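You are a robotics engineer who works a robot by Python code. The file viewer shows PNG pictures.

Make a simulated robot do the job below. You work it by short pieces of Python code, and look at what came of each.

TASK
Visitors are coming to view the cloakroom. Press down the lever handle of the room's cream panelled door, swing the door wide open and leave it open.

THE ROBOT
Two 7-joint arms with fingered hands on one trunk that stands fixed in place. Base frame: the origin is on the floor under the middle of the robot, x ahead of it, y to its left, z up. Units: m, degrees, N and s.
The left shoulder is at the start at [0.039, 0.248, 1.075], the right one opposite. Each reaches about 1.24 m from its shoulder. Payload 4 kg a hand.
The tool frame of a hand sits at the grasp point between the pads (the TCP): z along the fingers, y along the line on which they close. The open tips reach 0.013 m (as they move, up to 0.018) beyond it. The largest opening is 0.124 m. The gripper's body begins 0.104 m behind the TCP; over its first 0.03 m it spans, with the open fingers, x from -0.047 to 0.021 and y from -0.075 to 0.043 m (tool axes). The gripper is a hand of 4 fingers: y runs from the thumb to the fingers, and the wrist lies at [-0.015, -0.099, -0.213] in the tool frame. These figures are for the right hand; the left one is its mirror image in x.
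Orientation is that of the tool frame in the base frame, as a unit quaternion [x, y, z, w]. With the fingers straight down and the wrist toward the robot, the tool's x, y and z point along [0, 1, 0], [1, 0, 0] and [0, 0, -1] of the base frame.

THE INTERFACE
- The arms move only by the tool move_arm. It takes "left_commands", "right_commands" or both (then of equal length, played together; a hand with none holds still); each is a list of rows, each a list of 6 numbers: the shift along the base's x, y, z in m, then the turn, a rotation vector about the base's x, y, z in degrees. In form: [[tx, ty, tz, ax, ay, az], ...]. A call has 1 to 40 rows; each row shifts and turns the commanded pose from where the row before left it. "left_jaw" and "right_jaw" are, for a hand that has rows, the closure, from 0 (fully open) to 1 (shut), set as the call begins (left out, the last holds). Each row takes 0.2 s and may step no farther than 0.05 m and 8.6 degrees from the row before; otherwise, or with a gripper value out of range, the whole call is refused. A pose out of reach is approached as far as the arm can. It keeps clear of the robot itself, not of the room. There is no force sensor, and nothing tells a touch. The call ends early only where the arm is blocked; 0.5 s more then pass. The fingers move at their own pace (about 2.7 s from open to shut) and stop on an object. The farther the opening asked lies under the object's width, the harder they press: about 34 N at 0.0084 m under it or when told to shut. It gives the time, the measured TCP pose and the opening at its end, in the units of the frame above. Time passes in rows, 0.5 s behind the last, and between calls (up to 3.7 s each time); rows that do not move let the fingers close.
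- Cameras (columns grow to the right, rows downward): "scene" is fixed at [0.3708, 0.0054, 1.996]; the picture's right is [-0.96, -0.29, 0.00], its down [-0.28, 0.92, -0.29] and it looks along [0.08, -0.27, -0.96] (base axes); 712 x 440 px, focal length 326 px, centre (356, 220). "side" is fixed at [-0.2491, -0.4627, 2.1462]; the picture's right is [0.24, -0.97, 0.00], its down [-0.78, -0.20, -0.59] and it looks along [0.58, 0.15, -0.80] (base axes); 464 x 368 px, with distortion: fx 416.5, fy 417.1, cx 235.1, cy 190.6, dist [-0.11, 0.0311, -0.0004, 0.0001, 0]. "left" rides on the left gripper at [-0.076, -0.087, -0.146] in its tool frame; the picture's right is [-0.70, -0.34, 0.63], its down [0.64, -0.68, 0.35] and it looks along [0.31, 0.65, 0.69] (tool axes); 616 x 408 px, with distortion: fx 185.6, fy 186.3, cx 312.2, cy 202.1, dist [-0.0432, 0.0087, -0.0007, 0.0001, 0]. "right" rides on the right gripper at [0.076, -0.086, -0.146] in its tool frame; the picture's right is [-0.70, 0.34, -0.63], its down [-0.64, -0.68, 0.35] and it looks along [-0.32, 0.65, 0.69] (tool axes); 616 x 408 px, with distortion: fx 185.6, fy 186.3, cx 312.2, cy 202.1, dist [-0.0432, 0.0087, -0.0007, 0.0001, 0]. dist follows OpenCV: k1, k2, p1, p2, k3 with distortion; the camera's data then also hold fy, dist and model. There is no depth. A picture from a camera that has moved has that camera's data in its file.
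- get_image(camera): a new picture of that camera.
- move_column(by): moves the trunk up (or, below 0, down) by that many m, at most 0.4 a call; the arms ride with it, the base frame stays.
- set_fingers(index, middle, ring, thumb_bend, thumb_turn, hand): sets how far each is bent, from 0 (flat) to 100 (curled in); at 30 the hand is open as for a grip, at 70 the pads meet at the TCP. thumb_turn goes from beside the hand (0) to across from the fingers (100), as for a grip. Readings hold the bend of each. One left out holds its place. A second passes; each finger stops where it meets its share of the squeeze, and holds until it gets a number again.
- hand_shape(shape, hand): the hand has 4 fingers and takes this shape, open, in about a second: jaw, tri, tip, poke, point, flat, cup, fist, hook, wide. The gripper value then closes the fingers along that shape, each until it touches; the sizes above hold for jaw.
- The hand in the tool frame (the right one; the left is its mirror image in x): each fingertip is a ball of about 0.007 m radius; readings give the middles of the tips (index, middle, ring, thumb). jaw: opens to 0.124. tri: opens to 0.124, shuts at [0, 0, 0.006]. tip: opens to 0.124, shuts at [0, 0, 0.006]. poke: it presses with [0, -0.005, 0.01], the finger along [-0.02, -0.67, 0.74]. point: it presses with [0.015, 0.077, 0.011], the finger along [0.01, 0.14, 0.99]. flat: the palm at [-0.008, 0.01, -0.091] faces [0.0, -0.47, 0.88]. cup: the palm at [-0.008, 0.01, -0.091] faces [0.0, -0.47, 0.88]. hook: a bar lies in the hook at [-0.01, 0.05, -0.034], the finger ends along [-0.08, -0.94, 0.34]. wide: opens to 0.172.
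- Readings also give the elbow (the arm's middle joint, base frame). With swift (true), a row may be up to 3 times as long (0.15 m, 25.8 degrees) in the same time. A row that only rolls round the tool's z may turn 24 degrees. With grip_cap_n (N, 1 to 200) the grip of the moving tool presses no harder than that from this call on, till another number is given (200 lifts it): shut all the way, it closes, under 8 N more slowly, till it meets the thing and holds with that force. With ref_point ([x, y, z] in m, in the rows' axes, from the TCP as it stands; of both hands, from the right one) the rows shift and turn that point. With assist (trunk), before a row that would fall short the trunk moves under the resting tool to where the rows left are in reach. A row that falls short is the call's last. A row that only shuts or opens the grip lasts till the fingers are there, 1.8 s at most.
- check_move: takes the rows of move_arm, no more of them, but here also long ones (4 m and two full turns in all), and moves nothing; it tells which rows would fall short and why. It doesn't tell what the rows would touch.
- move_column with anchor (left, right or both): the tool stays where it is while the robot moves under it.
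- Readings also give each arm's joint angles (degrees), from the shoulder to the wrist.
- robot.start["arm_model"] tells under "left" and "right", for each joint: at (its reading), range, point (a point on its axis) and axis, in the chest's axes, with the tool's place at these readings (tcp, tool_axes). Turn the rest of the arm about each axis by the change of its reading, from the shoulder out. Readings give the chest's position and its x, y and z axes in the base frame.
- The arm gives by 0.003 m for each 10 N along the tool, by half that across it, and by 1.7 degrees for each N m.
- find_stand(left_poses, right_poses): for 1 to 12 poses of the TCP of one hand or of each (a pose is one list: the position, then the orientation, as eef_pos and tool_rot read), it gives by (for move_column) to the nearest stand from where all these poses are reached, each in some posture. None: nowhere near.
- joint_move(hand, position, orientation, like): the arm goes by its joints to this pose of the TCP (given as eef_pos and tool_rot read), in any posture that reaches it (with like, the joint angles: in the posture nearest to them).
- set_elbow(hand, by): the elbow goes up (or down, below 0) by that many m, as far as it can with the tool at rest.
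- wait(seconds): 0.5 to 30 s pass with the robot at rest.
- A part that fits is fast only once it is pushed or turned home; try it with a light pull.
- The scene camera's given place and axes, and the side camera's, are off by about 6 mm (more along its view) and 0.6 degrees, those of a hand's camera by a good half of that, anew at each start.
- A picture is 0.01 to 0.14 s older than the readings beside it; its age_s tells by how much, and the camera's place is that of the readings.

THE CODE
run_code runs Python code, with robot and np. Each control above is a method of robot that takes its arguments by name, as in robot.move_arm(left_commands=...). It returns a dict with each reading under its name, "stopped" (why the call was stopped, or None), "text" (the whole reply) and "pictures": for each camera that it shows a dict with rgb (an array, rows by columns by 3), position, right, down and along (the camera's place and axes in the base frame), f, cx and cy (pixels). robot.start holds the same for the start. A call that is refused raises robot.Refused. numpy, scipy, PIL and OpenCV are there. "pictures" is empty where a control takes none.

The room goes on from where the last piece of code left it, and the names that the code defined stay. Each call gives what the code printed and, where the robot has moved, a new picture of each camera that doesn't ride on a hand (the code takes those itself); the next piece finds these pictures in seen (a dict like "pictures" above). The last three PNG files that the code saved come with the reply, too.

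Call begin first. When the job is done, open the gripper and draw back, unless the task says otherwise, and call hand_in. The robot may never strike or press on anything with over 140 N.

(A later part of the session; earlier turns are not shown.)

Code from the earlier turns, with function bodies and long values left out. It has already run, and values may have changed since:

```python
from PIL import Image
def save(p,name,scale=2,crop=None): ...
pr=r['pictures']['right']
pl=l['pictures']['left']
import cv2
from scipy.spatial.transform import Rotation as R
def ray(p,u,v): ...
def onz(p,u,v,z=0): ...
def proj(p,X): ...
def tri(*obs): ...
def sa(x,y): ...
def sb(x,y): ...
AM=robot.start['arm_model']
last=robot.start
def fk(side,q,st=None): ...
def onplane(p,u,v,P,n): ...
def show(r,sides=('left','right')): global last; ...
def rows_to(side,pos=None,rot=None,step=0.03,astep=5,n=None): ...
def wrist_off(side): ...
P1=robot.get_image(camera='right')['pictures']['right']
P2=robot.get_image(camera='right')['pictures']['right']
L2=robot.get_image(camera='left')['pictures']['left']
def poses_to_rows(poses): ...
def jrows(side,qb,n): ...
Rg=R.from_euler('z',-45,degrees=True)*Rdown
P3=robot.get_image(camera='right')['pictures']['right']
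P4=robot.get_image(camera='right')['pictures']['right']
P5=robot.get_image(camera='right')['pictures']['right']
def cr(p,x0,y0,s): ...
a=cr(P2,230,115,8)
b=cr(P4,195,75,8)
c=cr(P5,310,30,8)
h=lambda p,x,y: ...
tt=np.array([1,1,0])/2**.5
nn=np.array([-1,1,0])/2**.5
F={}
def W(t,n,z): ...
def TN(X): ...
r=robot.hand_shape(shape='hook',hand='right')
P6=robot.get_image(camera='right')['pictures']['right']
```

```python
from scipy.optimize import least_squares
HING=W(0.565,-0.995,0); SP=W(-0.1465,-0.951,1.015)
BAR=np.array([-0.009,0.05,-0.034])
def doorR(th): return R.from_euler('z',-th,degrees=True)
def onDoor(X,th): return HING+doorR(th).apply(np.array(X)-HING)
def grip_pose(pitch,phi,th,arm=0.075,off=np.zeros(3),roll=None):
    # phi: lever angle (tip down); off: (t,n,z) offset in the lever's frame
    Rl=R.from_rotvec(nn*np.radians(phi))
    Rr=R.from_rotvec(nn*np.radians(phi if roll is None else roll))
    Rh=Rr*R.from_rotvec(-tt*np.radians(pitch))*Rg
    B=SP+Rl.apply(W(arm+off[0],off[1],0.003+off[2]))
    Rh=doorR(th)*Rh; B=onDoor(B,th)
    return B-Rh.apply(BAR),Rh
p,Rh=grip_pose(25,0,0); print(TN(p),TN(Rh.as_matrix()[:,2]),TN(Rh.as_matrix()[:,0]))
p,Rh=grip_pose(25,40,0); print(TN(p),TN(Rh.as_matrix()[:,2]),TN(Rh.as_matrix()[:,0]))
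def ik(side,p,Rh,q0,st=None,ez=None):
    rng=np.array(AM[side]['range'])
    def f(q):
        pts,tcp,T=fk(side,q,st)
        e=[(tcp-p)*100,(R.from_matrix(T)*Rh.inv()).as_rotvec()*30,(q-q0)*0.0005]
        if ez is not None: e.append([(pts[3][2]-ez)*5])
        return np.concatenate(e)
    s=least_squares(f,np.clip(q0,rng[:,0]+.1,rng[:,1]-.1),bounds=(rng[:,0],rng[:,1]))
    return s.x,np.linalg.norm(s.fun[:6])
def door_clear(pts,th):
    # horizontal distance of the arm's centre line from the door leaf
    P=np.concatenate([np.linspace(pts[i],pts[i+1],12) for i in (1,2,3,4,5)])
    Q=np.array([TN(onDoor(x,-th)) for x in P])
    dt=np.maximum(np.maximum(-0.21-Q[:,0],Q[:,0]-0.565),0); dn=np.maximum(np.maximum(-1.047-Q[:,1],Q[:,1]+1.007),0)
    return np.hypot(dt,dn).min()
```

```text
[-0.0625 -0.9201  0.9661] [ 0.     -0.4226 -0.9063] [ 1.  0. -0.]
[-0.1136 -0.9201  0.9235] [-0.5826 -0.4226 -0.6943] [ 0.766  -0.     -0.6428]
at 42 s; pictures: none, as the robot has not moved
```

```python
qr=np.array(last['right_joint angles'])
for dz in (0,0.2):
  st=dict(last); st['chest position']=np.array(last['chest position'])+[0,0,dz]
  for pitch in (15,30):
    for de in (-0.3,0.05):
      print('dz',dz,'pitch',pitch,'elbow dz',de)
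      q=qr.copy()
      for phi,th in ((0,0),(40,0),(40,4),(0,4),(0,15),(0,25)):
        p,Rh=grip_pose(pitch,phi,th)
        q,e=ik('right',p,Rh,q,st,ez=1.075+dz+de)
        pts,_,_=fk('right',q,st)
        print('  ',phi,th,np.round(q).astype(int),'e %.2f'%e,'elb',pts[3].round(2),'clear %.2f'%door_clear(pts,th))
```

```text
dz 0 pitch 15 elbow dz -0.3
   0 0 [ 169   97 -147  119   42  -85   66] e 0.16 elb [ 0.05 -0.76  1.02] clear 0.20
   40 0 [  26   50    8  118   -7 -110    7] e 0.00 elb [ 0.17 -0.65  0.78] clear 0.20
   40 4 [  28   40   11  122  -19 -115   -2] e 0.03 elb [ 0.2  -0.59  0.72] clear 0.20
   0 4 [  28   49   19  125   16 -112   38] e 0.00 elb [ 0.18 -0.64  0.77] clear 0.20
   0 15 [  37   82  -15  137   41 -115   90] e 0.21 elb [ 0.11 -0.76  1.02] clear 0.18
   0 25 [ 151   68 -137  142   66 -115  130] e 0.24 elb [ 0.19 -0.72  1.23] clear 0.08
dz 0 pitch 15 elbow dz 0.05
   0 0 [ 49  96 -36 119  47 -76  75] e 0.00 elb [ 0.03 -0.76  1.12] clear 0.20
   40 0 [ 151   84 -147  118   33  -99   55] e 0.00 elb [ 0.11 -0.76  1.12] clear 0.20
   40 4 [ 147   83 -143  122   35 -107   60] e 0.00 elb [ 0.11 -0.76  1.13] clear 0.20
   0 4 [ 50  96 -35 125  46 -84  82] e 0.00 elb [ 0.03 -0.76  1.12] clear 0.20
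   0 15 [ 164   85 -147  137   49 -107  100] e 0.00 elb [ 0.09 -0.76  1.12] clear 0.19
   0 25 [ 152   68 -137  142   66 -115  130] e 0.06 elb [ 0.19 -0.72  1.24] clear 0.08
dz 0 pitch 30 elbow dz -0.3
   0 0 [ 165  102 -147  124   23  -80   71] e 0.15 elb [ 0.03 -0.76  0.99] clear 0.22
   40 0 [ 151   92 -147  123   14  -91   51] e 0.14 elb [ 0.06 -0.77  1.06] clear 0.22
   40 4 [ 149   90 -147  128   15 -100   55] e 0.15 elb [ 0.07 -0.77  1.07] clear 0.22
   0 4 [ 163  100 -147  129   22  -88   76] e 0.16 elb [ 0.03 -0.76  1.  ] clear 0.22
   0 15 [  30   81  -15  140   21 -115   89] e 0.38 elb [ 0.1  -0.76  1.01] clear 0.20
   0 25 [ 153   59 -147  143   59 -115  136] e 2.40 elb [ 0.22 -0.68  1.29] clear 0.07
dz 0 pitch 30 elbow dz 0.05
   0 0 [ 54  98 -47 124  27 -73  86] e 0.00 elb [ 0.02 -0.76  1.13] clear 0.22
   40 0 [ 11  96 -12 123  18 -89  59] e 0.00 elb [ 0.07 -0.76  1.12] clear 0.22
   40 4 [  0  96  -2 127  19 -98  62] e 0.00 elb [ 0.08 -0.76  1.13] clear 0.22
   0 4 [-66  85  78 129  25 -85  84] e 0.01 elb [ 0.03 -0.77  1.07] clear 0.22
   0 15 [ -22   96   31  140   30 -110  103] e 0.00 elb [ 0.1  -0.76  1.12] clear 0.20
   0 25 [ -24  125   28  144   60 -115  141] e 0.42 elb [ 0.23 -0.66  1.32] clear 0.08
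dz 0.2 pitch 15 elbow dz -0.3
   0 0 [ 142   95 -147  118   28  -69   86] e 0.12 elb [ 0.04 -0.76  1.24] clear 0.20
   40 0 [  9  54   0 113  -6 -98  31] e 0.00 elb [ 0.08 -0.67  0.98] clear 0.20
   40 4 [   9   55   -3  118   -7 -106   35] e 0.00 elb [ 0.08 -0.67  0.97] clear 0.20
   0 4 [  1  54  16 123  14 -89  59] e 0.00 elb [ 0.03 -0.67  0.97] clear 0.20
   0 15 [   5   54    3  135    7 -110   75] e 0.00 elb [ 0.06 -0.67  0.97] clear 0.20
   0 25 [ 105   72 -118  141   41 -115  137] e 0.22 elb [ 0.23 -0.73  1.29] clear 0.06
dz 0.2 pitch 15 elbow dz 0.05
   0 0 [ 11  97 -23 118  30 -63  96] e 0.00 elb [ 0.07 -0.76  1.32] clear 0.20
   40 0 [ 126   77 -147  113   26  -89   76] e 0.00 elb [ 0.17 -0.75  1.32] clear 0.20
   40 4 [ 125   76 -147  117   29  -96   82] e 0.00 elb [ 0.18 -0.74  1.32] clear 0.20
   0 4 [  9  97 -21 123  29 -72 102] e 0.00 elb [ 0.07 -0.76  1.32] clear 0.20
   0 15 [ 135   83 -147  135   31  -96  117] e 0.01 elb [ 0.12 -0.76  1.3 ] clear 0.18
   0 25 [ 117   69 -131  141   45 -112  142] e 0.00 elb [ 0.25 -0.72  1.33] clear 0.05
dz 0.2 pitch 30 elbow dz -0.3
   0 0 [ 134   93 -147  120    6  -69  100] e 0.10 elb [ 0.05 -0.77  1.25] clear 0.22
   40 0 [ -1  54   4 116 -15 -83  35] e 0.00 elb [ 0.03 -0.67  0.98] clear 0.22
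   40 4 [ -1  55   1 120 -17 -91  38] e 0.00 elb [ 0.03 -0.67  0.97] clear 0.22
   0 4 [ -5  54  13 125  -3 -80  66] e 0.00 elb [ 0.   -0.67  0.97] clear 0.22
   0 15 [   1   55   -3  136  -12 -105   77] e 0.00 elb [ 0.04 -0.67  0.97] clear 0.22
   0 25 [   9   27   -8  140  -44 -115   55] e 0.05 elb [ 0.08 -0.48  0.81] clear 0.22
dz 0.2 pitch 30 elbow dz 0.05
   0 0 [ -5  97 -15 120   8 -68 112] e 0.00 elb [ 0.08 -0.76  1.32] clear 0.22
   40 0 [ 122   81 -147  116    6  -86   79] e 0.01 elb [ 0.14 -0.76  1.29] clear 0.22
   40 4 [ 121   79 -147  120    9  -95   83] e 0.01 elb [ 0.16 -0.75  1.29] clear 0.22
   0 4 [-12  98  -9 125   9 -77 115] e 0.00 elb [ 0.09 -0.76  1.32] clear 0.22
   0 15 [ -50  104   27  136   17 -103  127] e 0.00 elb [ 0.17 -0.75  1.33] clear 0.17
   0 25 [ -55  128   28  140   44 -115  159] e 0.03 elb [ 0.35 -0.65  1.4 ] clear 0.01
at 42 s; pictures: none, as the robot has not moved
```

```python
r=robot.hand_shape(shape='jaw',hand='right')
p,Rh=grip_pose(25,0,0)
r=robot.move_arm(right_commands=rows_to('right',pos=W(-0.0625,-0.80,0.98),rot=Rh,step=0.02,astep=4)); show(r,['right'])
r=robot.set_elbow(hand='right',by=-0.25); show(r,['right'])
r=robot.move_column(by=0.2); show(r)
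print(r['trunk travel left (down, up)'])
```

```text
t 45.6 stopped None
right pos [0.5206, -0.6078, 0.9788] rot [0.902, 0.372, 0.085, 0.202] elbow [-0.017, -0.7572, 1.1593] q [56.0, 103.7, -44.5, 138.6, 36.7, -82.2, 90.7] bend [30.0, 30.0, 30.0, 16.0, 98.0]
chest [0.0001, -0.0006, 1.0773] [0.9901, 0.0, -0.1404]
t 51.0 stopped None
right pos [0.5202, -0.6078, 0.979] rot [0.902, 0.372, 0.085, 0.202] elbow [0.0228, -0.7512, 0.9475] q [167.8, 106.3, -142.1, 138.7, 29.4, -97.0, 68.4] bend [30.0, 30.0, 30.0, 17.0, 98.0]
chest [0.0016, -0.0009, 1.0777] [0.9899, 0.0, -0.1415]
t 54.2 stopped None
left pos [0.2906, 0.4201, 0.5783] rot [0.708, 0.706, 0.003, 0.0] elbow [-0.1768, 0.6565, 1.014] q [-40.9, 52.3, -10.3, 121.4, -2.0, -38.4, 54.4] bend [30.0, 30.0, 30.0, 30.0, 98.0]
right pos [0.5207, -0.608, 1.1764] rot [0.902, 0.372, 0.086, 0.202] elbow [-0.0072, -0.769, 1.2873] q [88.6, 96.2, -81.7, 135.8, 33.0, -87.5, 83.8] bend [30.0, 30.0, 30.0, 17.0, 98.0]
chest [-0.0282, -0.0019, 1.2805] [1.0, 0.0, -0.005]
[-0.437, 0.041]
at 54 s; pictures: scene, side
```

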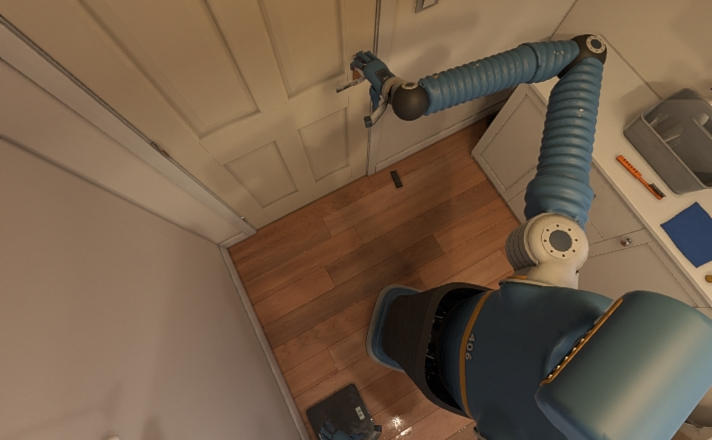

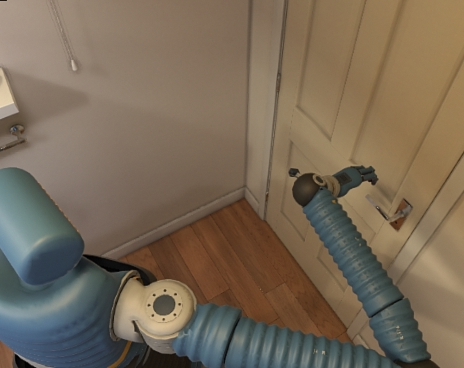

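```python
print(r['right_fingertips'],r['right_shape'],r['right_grip_width'])
qr=np.array(last['right_joint angles'])
print(fk('right',qr)[1],last['right_eef_pos'])
pT=W(-0.0625,-0.80,1.08)
qT,e=ik('right',pT,Rh,np.array([0,54,10,123,0,-80,66.]),ez=0.98); print(qT,e)
for s in np.linspace(0,1,8):
    pts,tcp,T=fk('right',qr+(qT-qr)*s)
    tip=tcp+T@[0,0.07,0.005]
    print('tcp',TN(tcp),'tip',TN(tip),'elb',pts[3])
q=qT
for phi,th in ((0,0),(20,0),(40,0),(40,4),(0,4),(0,15),(0,22)):
    p,Rh_=grip_pose(25,phi,th)
    q,e=ik('right',p,Rh_,q,ez=0.98); pts,_,_=fk('right',q)
    print('  ',phi,th,np.round(q).astype(int),'e %.2f'%e,'elb',pts[3].round(2),'clear %.2f'%door_clear(pts,th))
```

```text
[[0.0074, 0.0688, 0.0045], [-0.0091, 0.0688, 0.004], [-0.0246, 0.07, -0.0002], [0.0002, -0.0683, 0.0006]] jaw 0.1156
[ 0.5172 -0.6068  1.1809] [0.5207, -0.608, 1.1764]
[ -5.2928  53.2337  19.5289 134.9273  10.4469 -94.0677  54.3944] 1.6707015812742535e-05
tcp [-0.0634 -0.7947  1.1809] tip [-0.0636 -0.8601  1.2065] elb [-0.0125 -0.7675  1.2894]
tcp [-0.0055 -0.7905  1.199 ] tip [ 0.0035 -0.8534  1.2287] elb [ 0.0432 -0.7667  1.2887]
tcp [ 0.0468 -0.7801  1.2035] tip [ 0.0626 -0.8406  1.2354] elb [ 0.092  -0.7608  1.2632]
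tcp [ 0.0826 -0.7703  1.1978] tip [ 0.1018 -0.8294  1.2306] elb [ 0.1253 -0.7503  1.217 ]
tcp [ 0.0942 -0.7676  1.1832] tip [ 0.1133 -0.8268  1.2158] elb [ 0.1366 -0.7359  1.1568]
tcp [ 0.0763 -0.7748  1.1588] tip [ 0.0919 -0.8358  1.1899] elb [ 0.1219 -0.7179  1.091 ]
tcp [ 0.0248 -0.7887  1.1235] tip [ 0.0339 -0.8522  1.152 ] elb [ 0.0803 -0.6964  1.0289]
tcp [-0.0625 -0.8     1.08  ] tip [-0.0625 -0.8656  1.1051] elb [ 0.0136 -0.6712  0.98  ]
   0 0 [ -5  54  11 116   6 -75  58] e 0.00 elb [ 0.02 -0.67  0.98] clear 0.22
   20 0 [ -2  54   4 114  -3 -82  46] e 0.00 elb [ 0.04 -0.67  0.98] clear 0.22
   40 0 [  0  54  -2 112 -12 -87  34] e 0.00 elb [ 0.04 -0.67  0.98] clear 0.22
   40 4 [  0  55  -5 116 -14 -96  37] e 0.00 elb [ 0.04 -0.67  0.98] clear 0.22
   0 4 [ -6  54   9 122   2 -83  64] e 0.00 elb [ 0.01 -0.67  0.98] clear 0.22
   0 15 [   0   55   -6  133   -6 -106   77] e 0.00 elb [ 0.04 -0.67  0.98] clear 0.22
   0 22 [   3   33   -6  136  -30 -115   59] e 0.07 elb [ 0.07 -0.52  0.85] clear 0.22
at 54 s; pictures: none, as the robot has not moved
```

```python
r=robot.joint_move(hand='right',position=list(map(float,pT)),orientation=list(map(float,Rh.as_quat())),like=list(map(float,qT))); show(r,['right'])
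r=robot.set_fingers(hand='right',index=30,middle=30,ring=30,thumb_bend=30,thumb_turn=98); show(r,['right']); print(r['right_fingertips'],r['right_shape'],r['right_grip_width'])
P7=robot.get_image(camera='right')['pictures']['right']; save(P7,'a.png',2)
```

```text
t 64.6 stopped None
right pos [0.5215, -0.6102, 1.0797] rot [0.902, 0.375, 0.083, 0.2] elbow [-0.0133, -0.7578, 1.1835] q [-32.0, 77.3, 31.5, 135.5, 19.9, -87.2, 80.8] bend [30.0, 30.0, 30.0, 18.0, 98.0]
chest [-0.0282, -0.0009, 1.2798] [1.0, 0.0, -0.0053]
t 65.5 stopped None
right pos [0.5214, -0.6101, 1.08] rot [0.902, 0.375, 0.083, 0.2] elbow [-0.0133, -0.7578, 1.1835] q [-32.0, 77.3, 31.5, 135.5, 20.0, -87.2, 80.8] bend [30.0, 30.0, 30.0, 29.0, 96.0]
chest [-0.0283, -0.0009, 1.2798] [1.0, 0.0, -0.0052]
[[0.0074, 0.0688, 0.0045], [-0.01, 0.0691, 0.0046], [-0.0246, 0.07, -0.0002], [0.0037, -0.0702, 0.0015]] fingers 0.1243
at 66 s; pictures: scene, side, a.png
```

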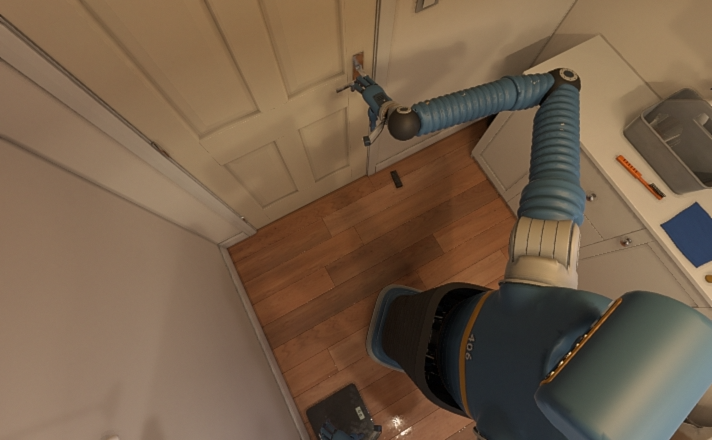

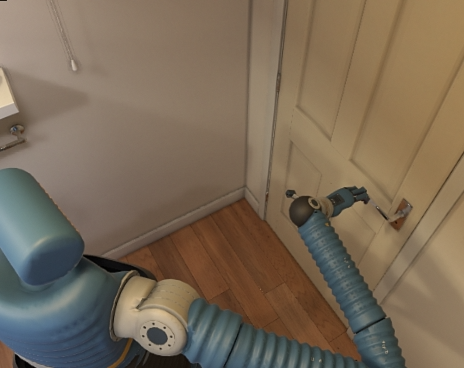

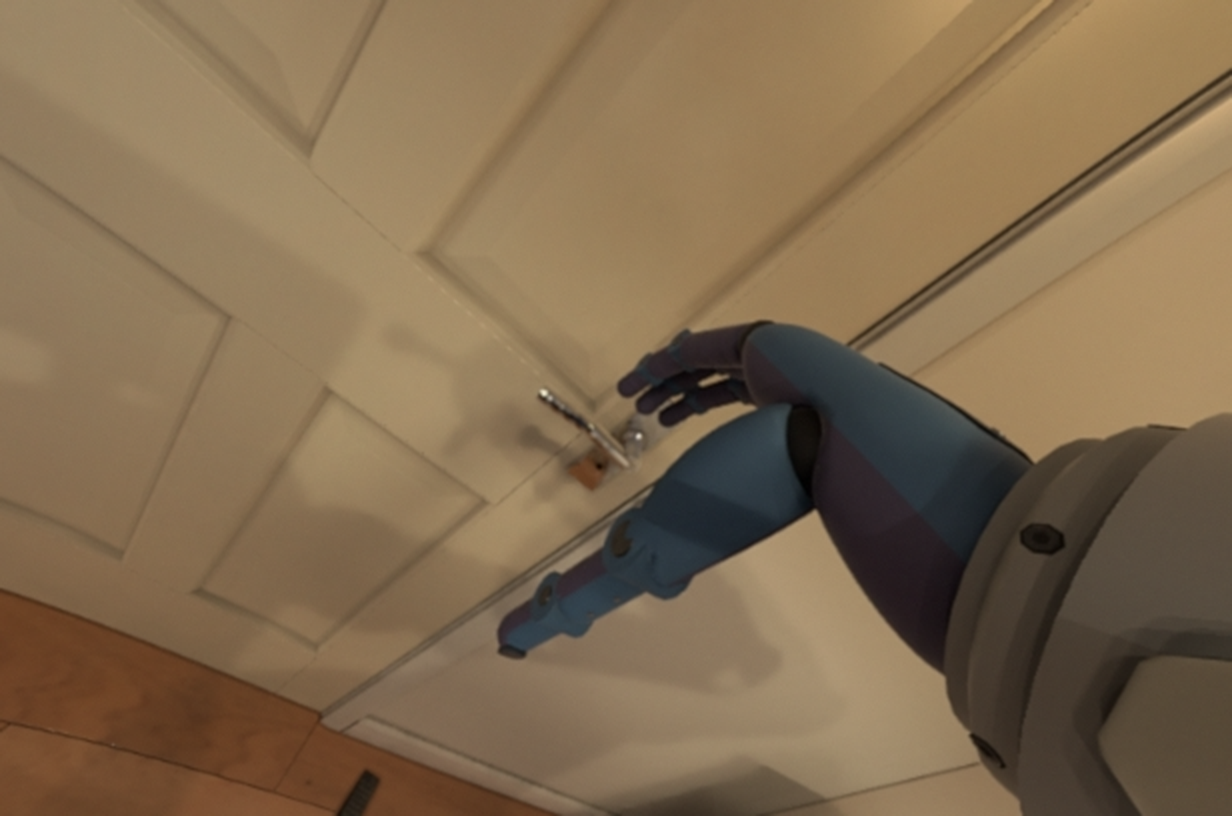

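```python
r=robot.set_elbow(hand='right',by=-0.2); show(r,['right'])
p0,Rh=grip_pose(25,0,0)
r=robot.move_arm(right_commands=rows_to('right',pos=p0+W(0,0.003,0.065),rot=Rh,step=0.015,astep=4)); show(r,['right'])
print(TN(last['right_eef_pos']),TN(p0))
def leverpts(phi=0,th=0):
    Rl=R.from_rotvec(nn*np.radians(phi))
    return np.array([onDoor(SP+Rl.apply(W(a,0,z)),th) for a,z in ((0,0),(0.06,0.004),(0.116,-0.003))])
def snap(name='a.png',phi=0,th=0,crop=(230,110,430,300),s=5):
    P=robot.get_image(camera='right')['pictures']['right']
    im=Image.fromarray(np.array(P['rgb']).astype(np.uint8)).crop(crop); im=np.array(im.resize((im.width*s,im.height*s),Image.LANCZOS))
    for u in proj(P,leverpts(phi,th)):
        cv2.circle(im,(int((u[0]+.5-crop[0])*s),int((u[1]+.5-crop[1])*s)),4,(0,255,0),1)
    Image.fromarray(im).save(name); return P
P8=snap()
save(robot.get_image(camera='side')['pictures']['side'],'b.png',6,(300,150,440,260))
save(robot.get_image(camera='scene')['pictures']['scene'],'c.png',7,(310,30,430,140))
```

```text
t 67.4 stopped None
right pos [0.5215, -0.61, 1.08] rot [0.902, 0.375, 0.083, 0.2] elbow [0.0095, -0.6911, 1.0021] q [-7.1, 56.2, 19.8, 135.5, 11.8, -93.9, 57.4] bend [30.0, 30.0, 30.0, 29.0, 96.0]
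chest [-0.0294, -0.0009, 1.2809] [1.0, 0.0, -0.005]
t 69.7 stopped None
right pos [0.6049, -0.6926, 1.0313] rot [0.902, 0.375, 0.082, 0.2] elbow [0.0337, -0.6861, 0.9996] q [-1.8, 56.3, 13.9, 119.4, 10.4, -80.7, 55.6] bend [30.0, 30.0, 30.0, 29.0, 96.0]
chest [-0.029, -0.0013, 1.2809] [1.0, -0.0001, -0.0053]
[-0.062  -0.9175  1.0313] [-0.0625 -0.9201  0.9661]
at 70 s; pictures: scene, side, a.png, b.png, c.png
```

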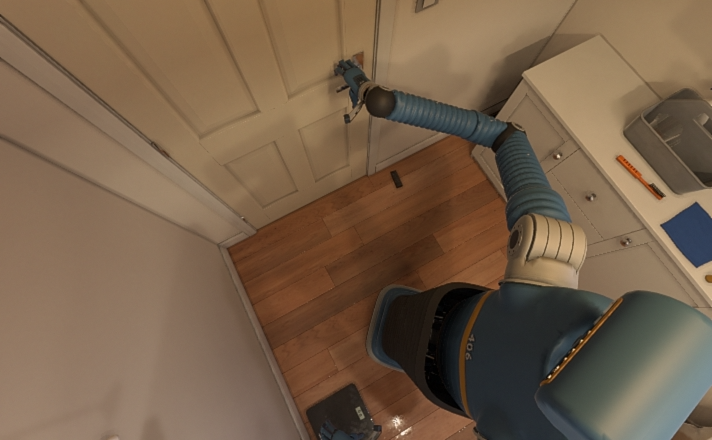

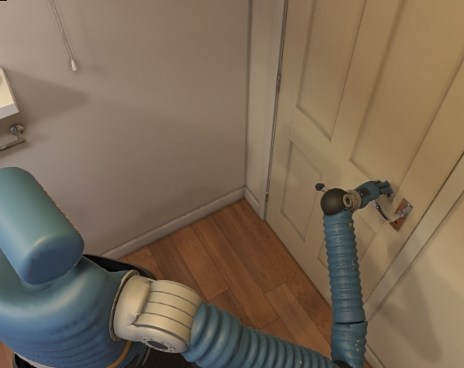

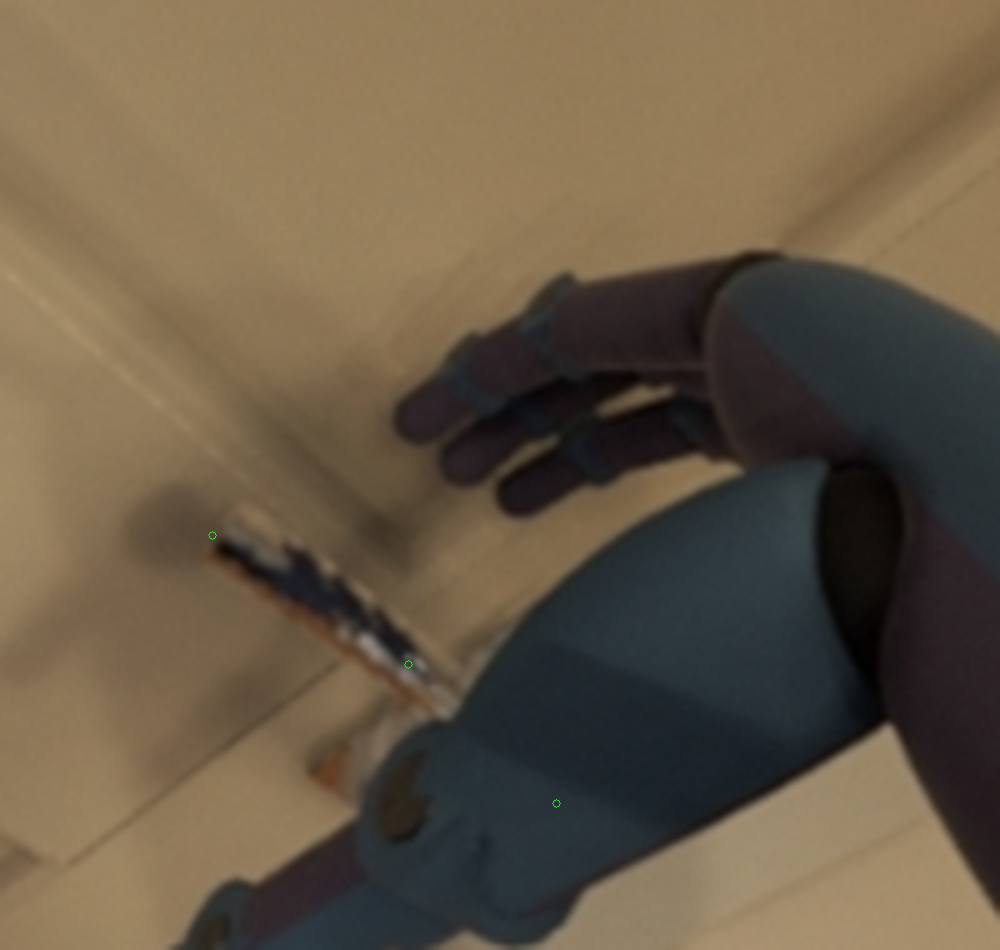

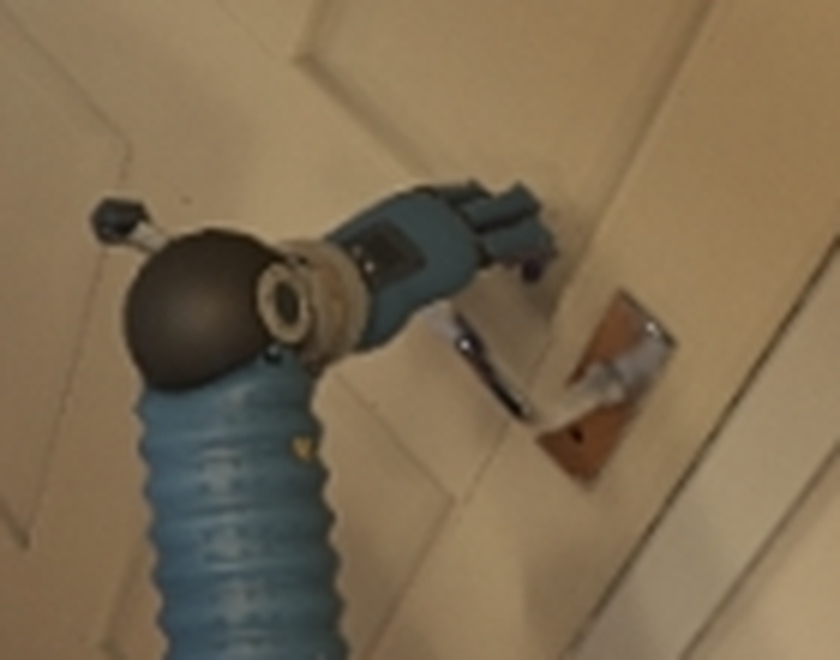

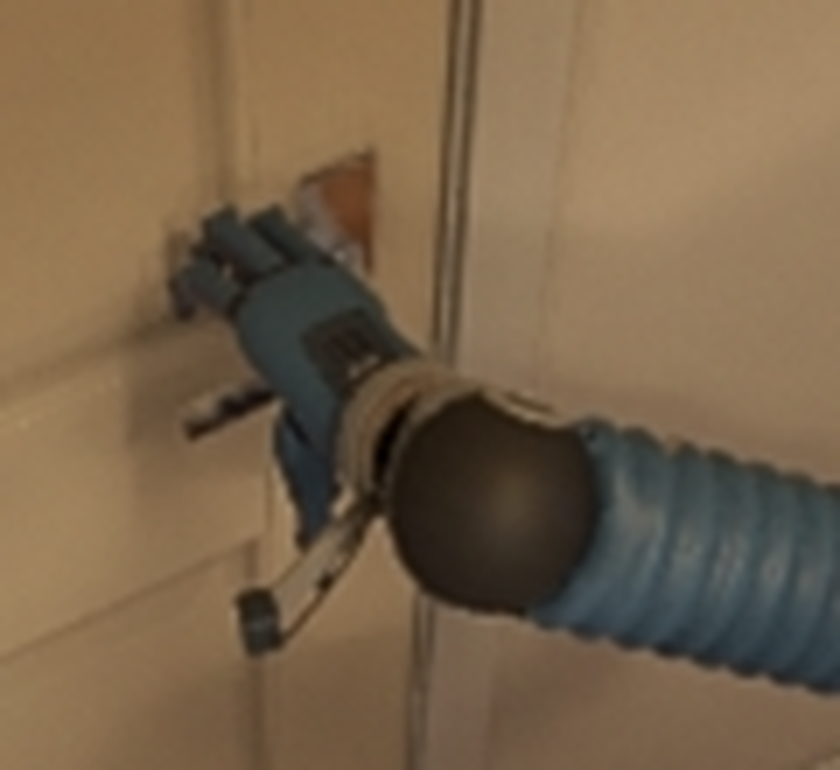

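```python
r=robot.move_arm(right_commands=rows_to('right',pos=p0+W(0,0.002,0.002),rot=Rh,step=0.008,astep=4)); show(r,['right'])
print(TN(last['right_eef_pos']),TN(p0))
P9=snap('a.png')
r=robot.set_fingers(hand='right',index=52,middle=50,ring=54); show(r,['right']); print(r['right_fingertips'])
P10=snap('b.png')
save(robot.get_image(camera='side')['pictures']['side'],'c.png',6,(300,150,440,260))
```

```text
t 71.8 stopped None
right pos [0.6057, -0.694, 0.9679] rot [0.903, 0.371, 0.082, 0.2] elbow [0.0195, -0.6685, 0.9733] q [-4.9, 53.1, 12.1, 117.2, 5.4, -76.2, 57.8] bend [30.0, 30.0, 30.0, 29.0, 96.0]
chest [-0.0292, -0.0012, 1.2808] [1.0, 0.0, -0.0052]
[-0.0624 -0.919   0.9679] [-0.0625 -0.9201  0.9661]
t 73.0 stopped None
right pos [0.608, -0.6964, 0.9685] rot [0.906, 0.369, 0.079, 0.194] elbow [0.0244, -0.6712, 0.975] q [-4.1, 53.4, 12.0, 116.7, 6.4, -76.8, 57.5] bend [53.0, 50.0, 54.0, 31.0, 96.0]
chest [-0.0258, -0.0022, 1.2816] [1.0, 0.0001, -0.0062]
[[0.0076, 0.0338, 0.0037], [-0.0088, 0.0377, 0.0051], [-0.0266, 0.0334, 0.0005], [0.0037, -0.0702, 0.0015]]
at 73 s; pictures: scene, side, a.png, b.png, c.png
```

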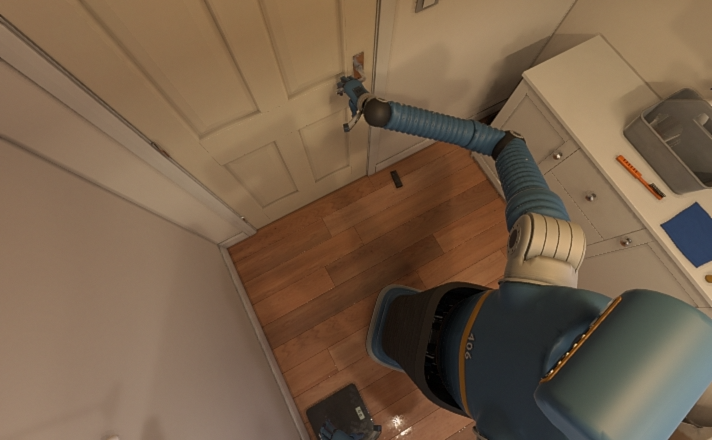

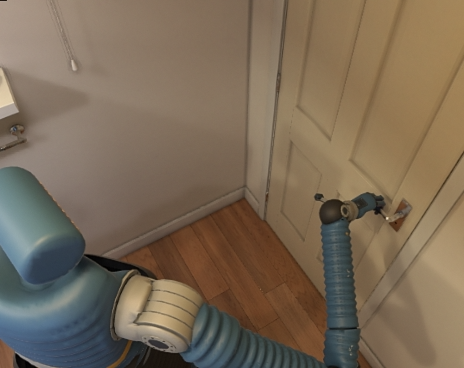

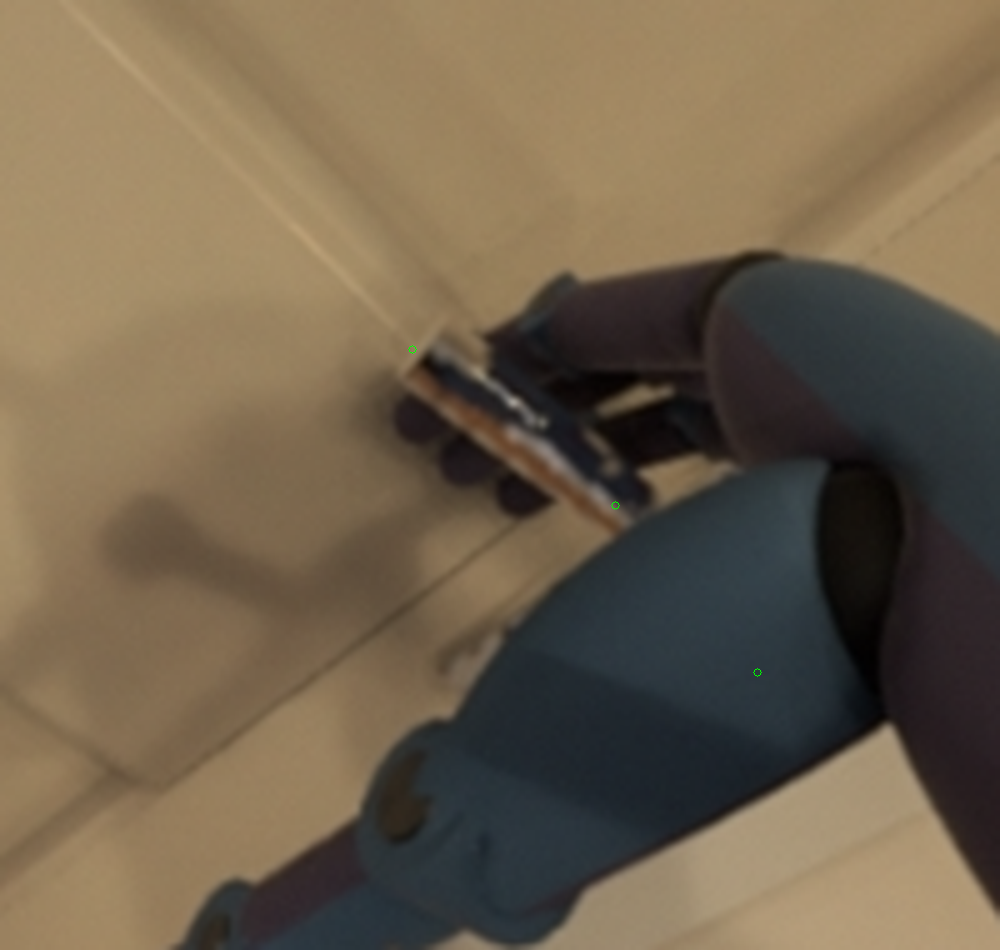

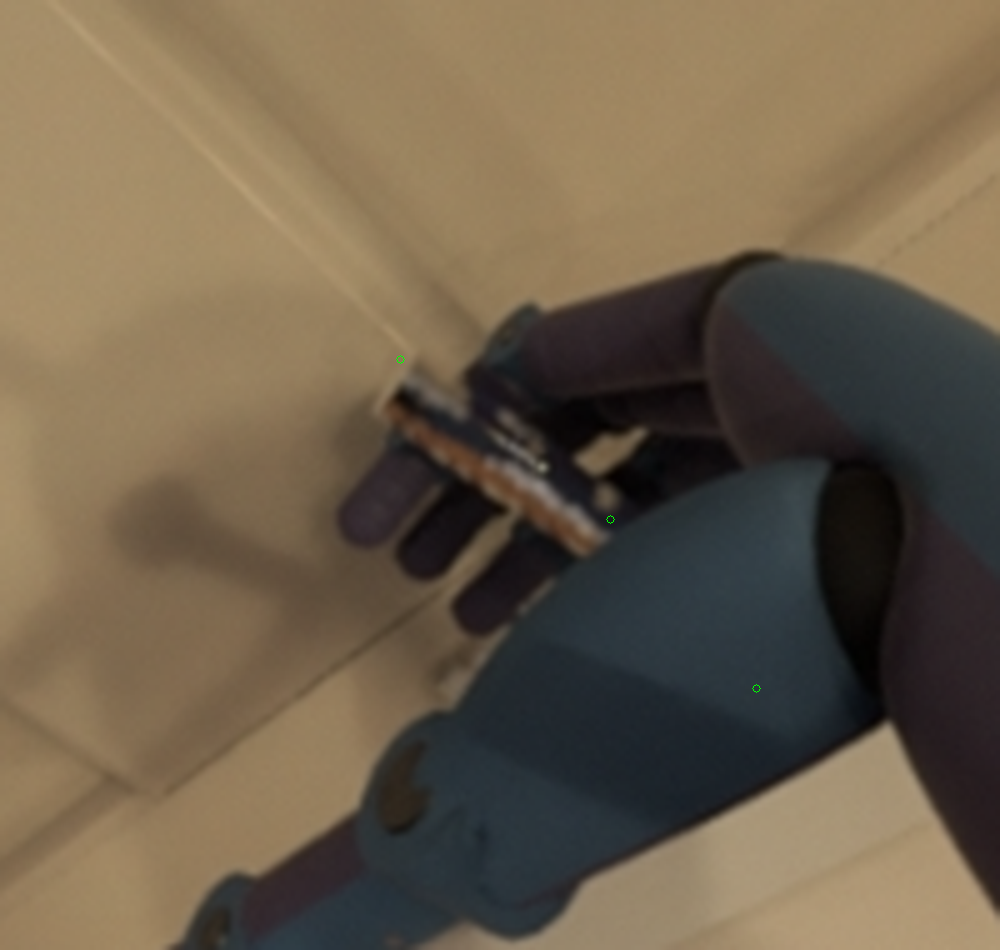

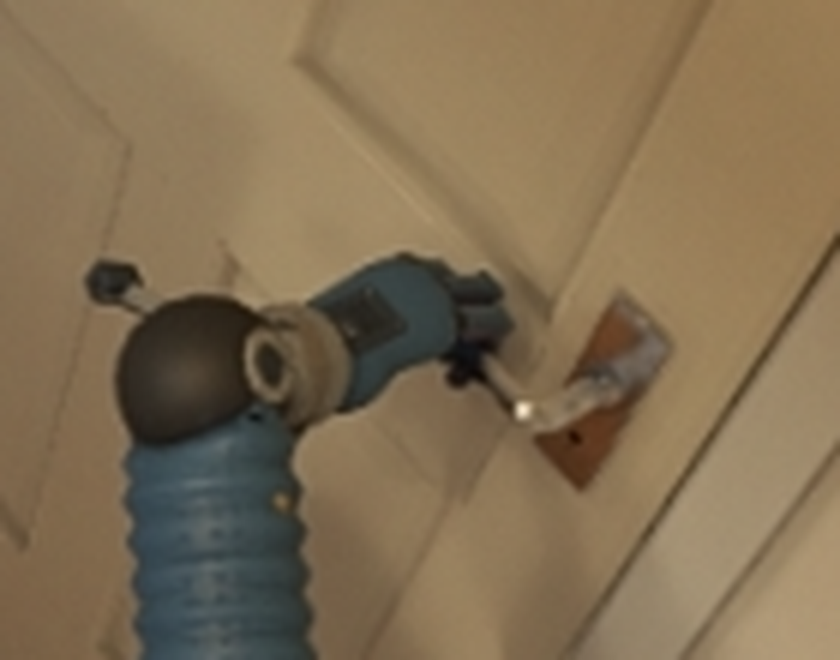

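```python
cmd=[p0+W(0,0.001,0.002),Rh]
def go(poses,side='right'):
    global cmd
    rows=poses_to_rows([tuple(cmd)]+poses)
    r=robot.move_arm(**{side+'_commands':rows}); cmd=list(poses[-1]); show(r,[side])
    d=np.array(r[side+'_eef_pos'])-cmd[0]
    print('dev tnz',TN(d)*1000,'rot',TN(np.degrees((R.from_quat(r[side+'_tool_rot'])*cmd[1].inv()).as_rotvec())),'tips',r[side+'_fingertips'][:3])
    return r
OFF=np.array([0,-0.007,0.002])
r=go([grip_pose(25,0,0,off=np.array([0,-0.003,0.002])),grip_pose(25,0,0,off=OFF)])
r=go([grip_pose(25,ph,0,off=OFF) for ph in np.linspace(2.5,15,6)])
P11=snap('a.png',phi=15)
save(robot.get_image(camera='side')['pictures']['side'],'c.png',6,(300,150,440,260))
```

```text
t 73.8 stopped None
right pos [0.6103, -0.6983, 0.9687] rot [0.904, 0.37, 0.08, 0.198] elbow [0.0244, -0.6712, 0.975] q [-4.0, 53.3, 11.7, 116.2, 6.0, -76.0, 57.4] bend [51.0, 50.0, 54.0, 31.0, 96.0]
chest [-0.0297, -0.0008, 1.2815] [1.0, -0.0001, -0.0052]
dev tnz [0.2746 1.7337 0.6454] rot [ 0.3361  0.1063 -0.5061] tips [[0.0086, 0.0359, 0.0057], [-0.0088, 0.0377, 0.0051], [-0.0266, 0.0334, 0.0005]]
t 75.6 stopped None
right pos [0.6017, -0.7084, 0.9482] rot [0.886, 0.391, -0.035, 0.247] elbow [0.0361, -0.6874, 1.0041] q [-2.0, 57.5, 3.9, 114.7, 1.0, -81.4, 52.9] bend [49.0, 50.0, 54.0, 32.0, 96.0]
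chest [-0.0294, -0.0007, 1.2811] [1.0, -0.0002, -0.0055]
dev tnz [2.0643 0.673  0.2866] rot [-0.1048 -0.2172 -0.6569] tips [[0.0102, 0.0392, 0.0049], [-0.0088, 0.0377, 0.0051], [-0.0266, 0.0334, 0.0005]]
at 76 s; pictures: scene, side, a.png, c.png
```

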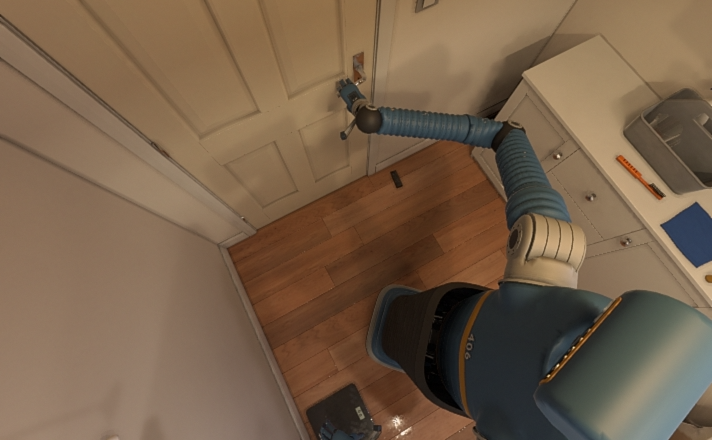

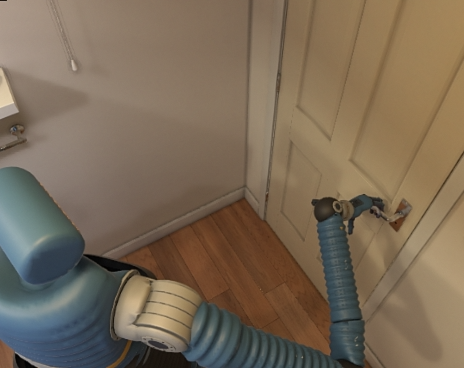

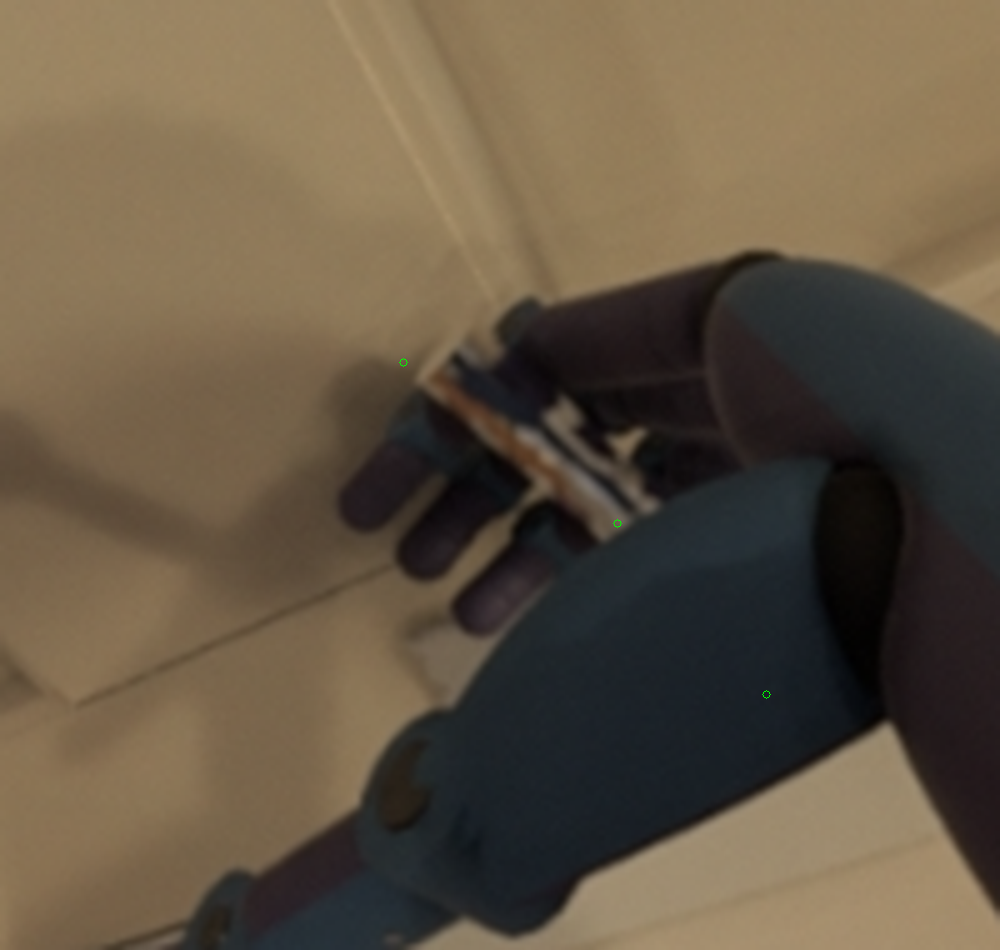

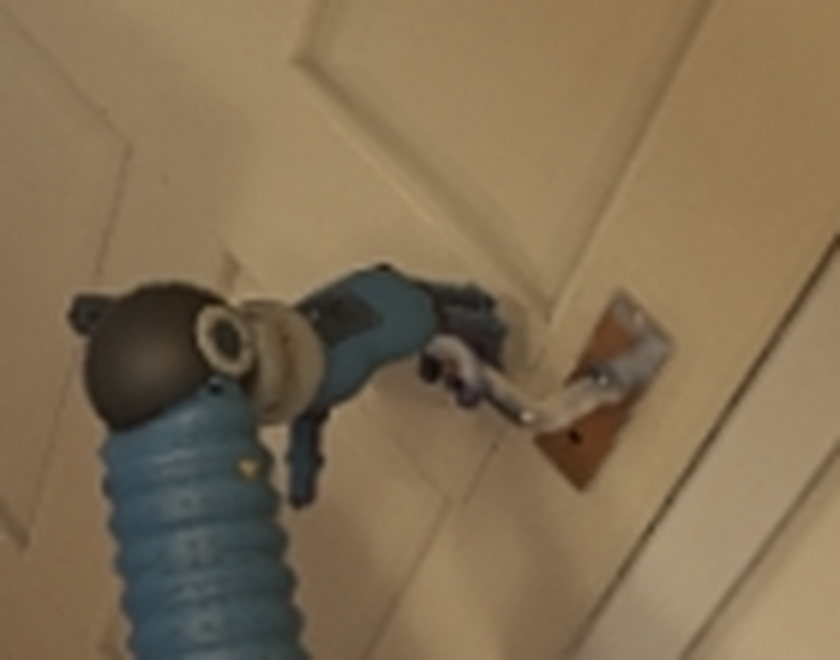

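```python
r=go([grip_pose(25,ph,0,arm=a_,off=OFF) for ph,a_ in zip(np.linspace(17.5,30,6),np.linspace(0.074,0.071,6))])
P12=snap('a.png',phi=30)
save(robot.get_image(camera='side')['pictures']['side'],'c.png',6,(300,150,440,260))
```

```text
t 77.8 stopped None
right pos [0.5838, -0.7257, 0.9344] rot [0.852, 0.409, -0.154, 0.289] elbow [0.0476, -0.7003, 1.0255] q [-0.2, 60.7, -3.2, 113.1, -3.7, -86.1, 46.3] bend [53.0, 50.0, 54.0, 32.0, 96.0]
chest [-0.0298, -0.0006, 1.281] [1.0, -0.0002, -0.0052]
dev tnz [0.3522 1.0973 0.0559] rot [ 0.0001 -0.0921 -0.491 ] tips [[0.0061, 0.0315, 0.0068], [-0.0088, 0.0377, 0.0051], [-0.0266, 0.0334, 0.0005]]
at 78 s; pictures: scene, side, a.png, c.png
```

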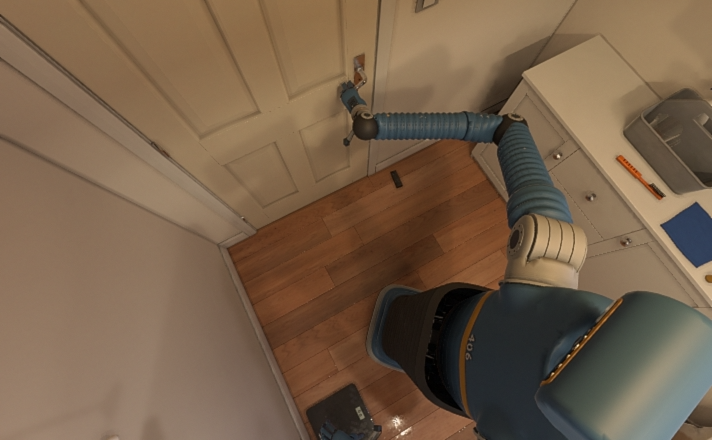

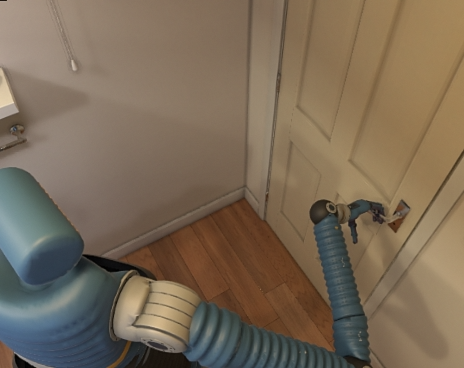

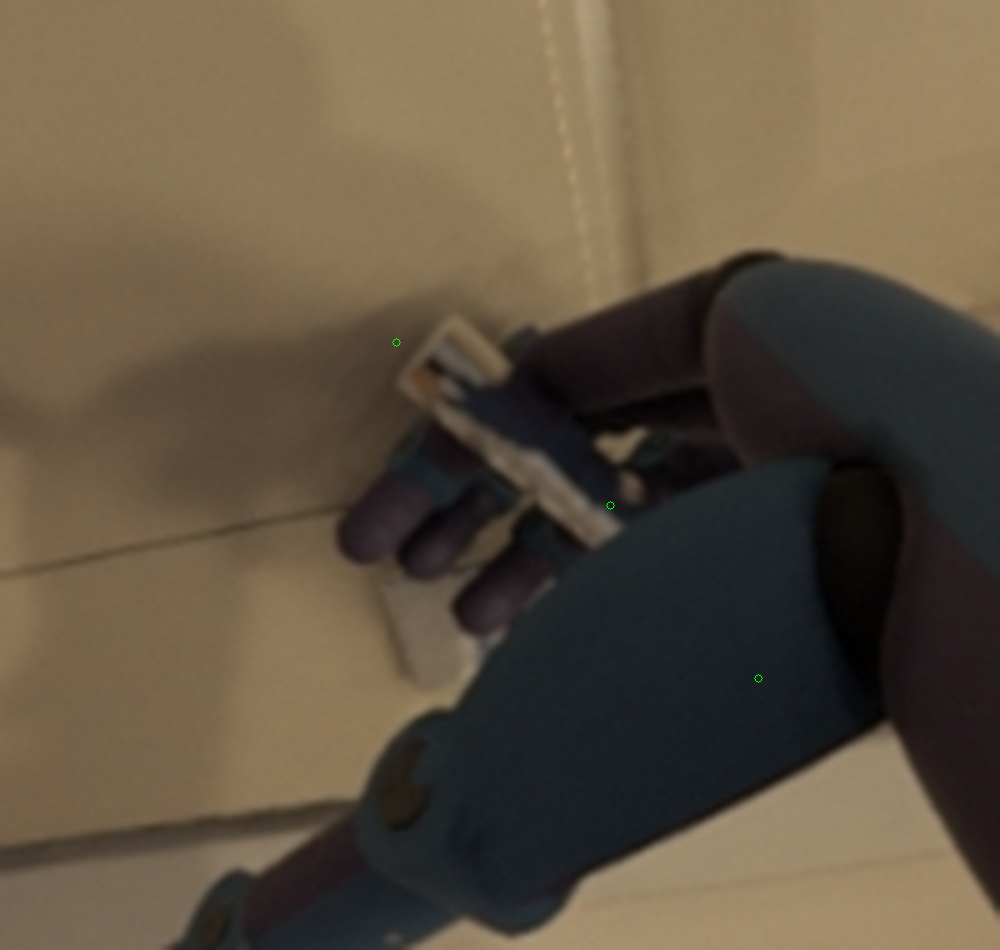

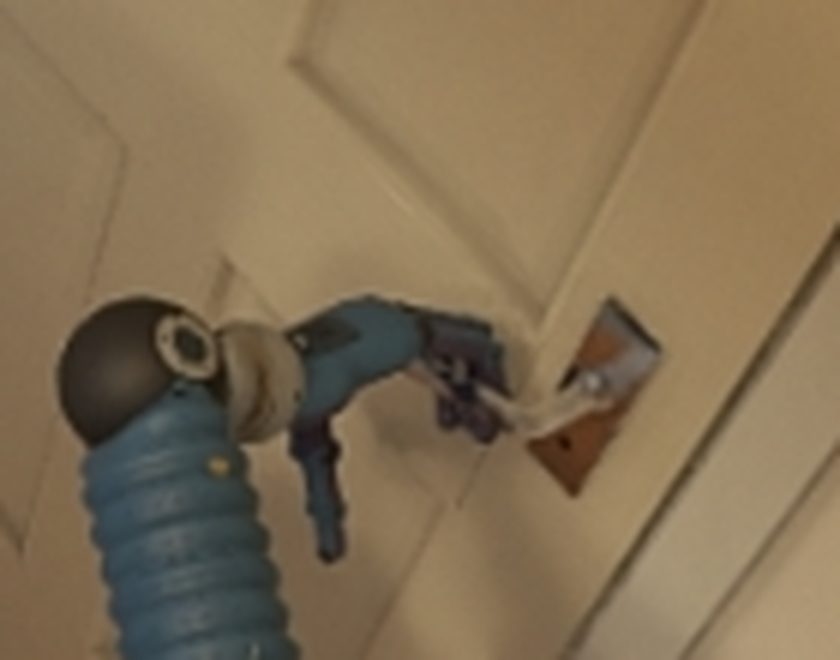

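```python
ps=[grip_pose(25,ph,0.2,arm=0.071,off=OFF) for ph in (31.5,33)]
ps+=[grip_pose(25,33,th,arm=0.071,off=OFF) for th in np.linspace(0.6,5,12)]
r=go(ps)
P13=snap('a.png',phi=33,th=5)
save(robot.get_image(camera='side')['pictures']['side'],'c.png',5,(280,150,464,320))
```

```text
t 81.1 stopped None
right pos [0.5461, -0.6817, 0.9321] rot [0.86, 0.375, -0.19, 0.289] elbow [0.0488, -0.6882, 1.0161] q [0.1, 59.1, -6.3, 118.5, -7.9, -97.4, 46.9] bend [53.0, 51.0, 54.0, 32.0, 96.0]
chest [-0.0274, 0.0008, 1.2804] [1.0, 0.0, -0.0055]
dev tnz [0.6196 0.7343 0.0428] rot [-0.0013 -0.0688 -0.3803] tips [[0.0061, 0.0315, 0.0068], [-0.01, 0.0367, 0.004], [-0.0266, 0.0334, 0.0005]]
at 81 s; pictures: scene, side, a.png, c.png
```

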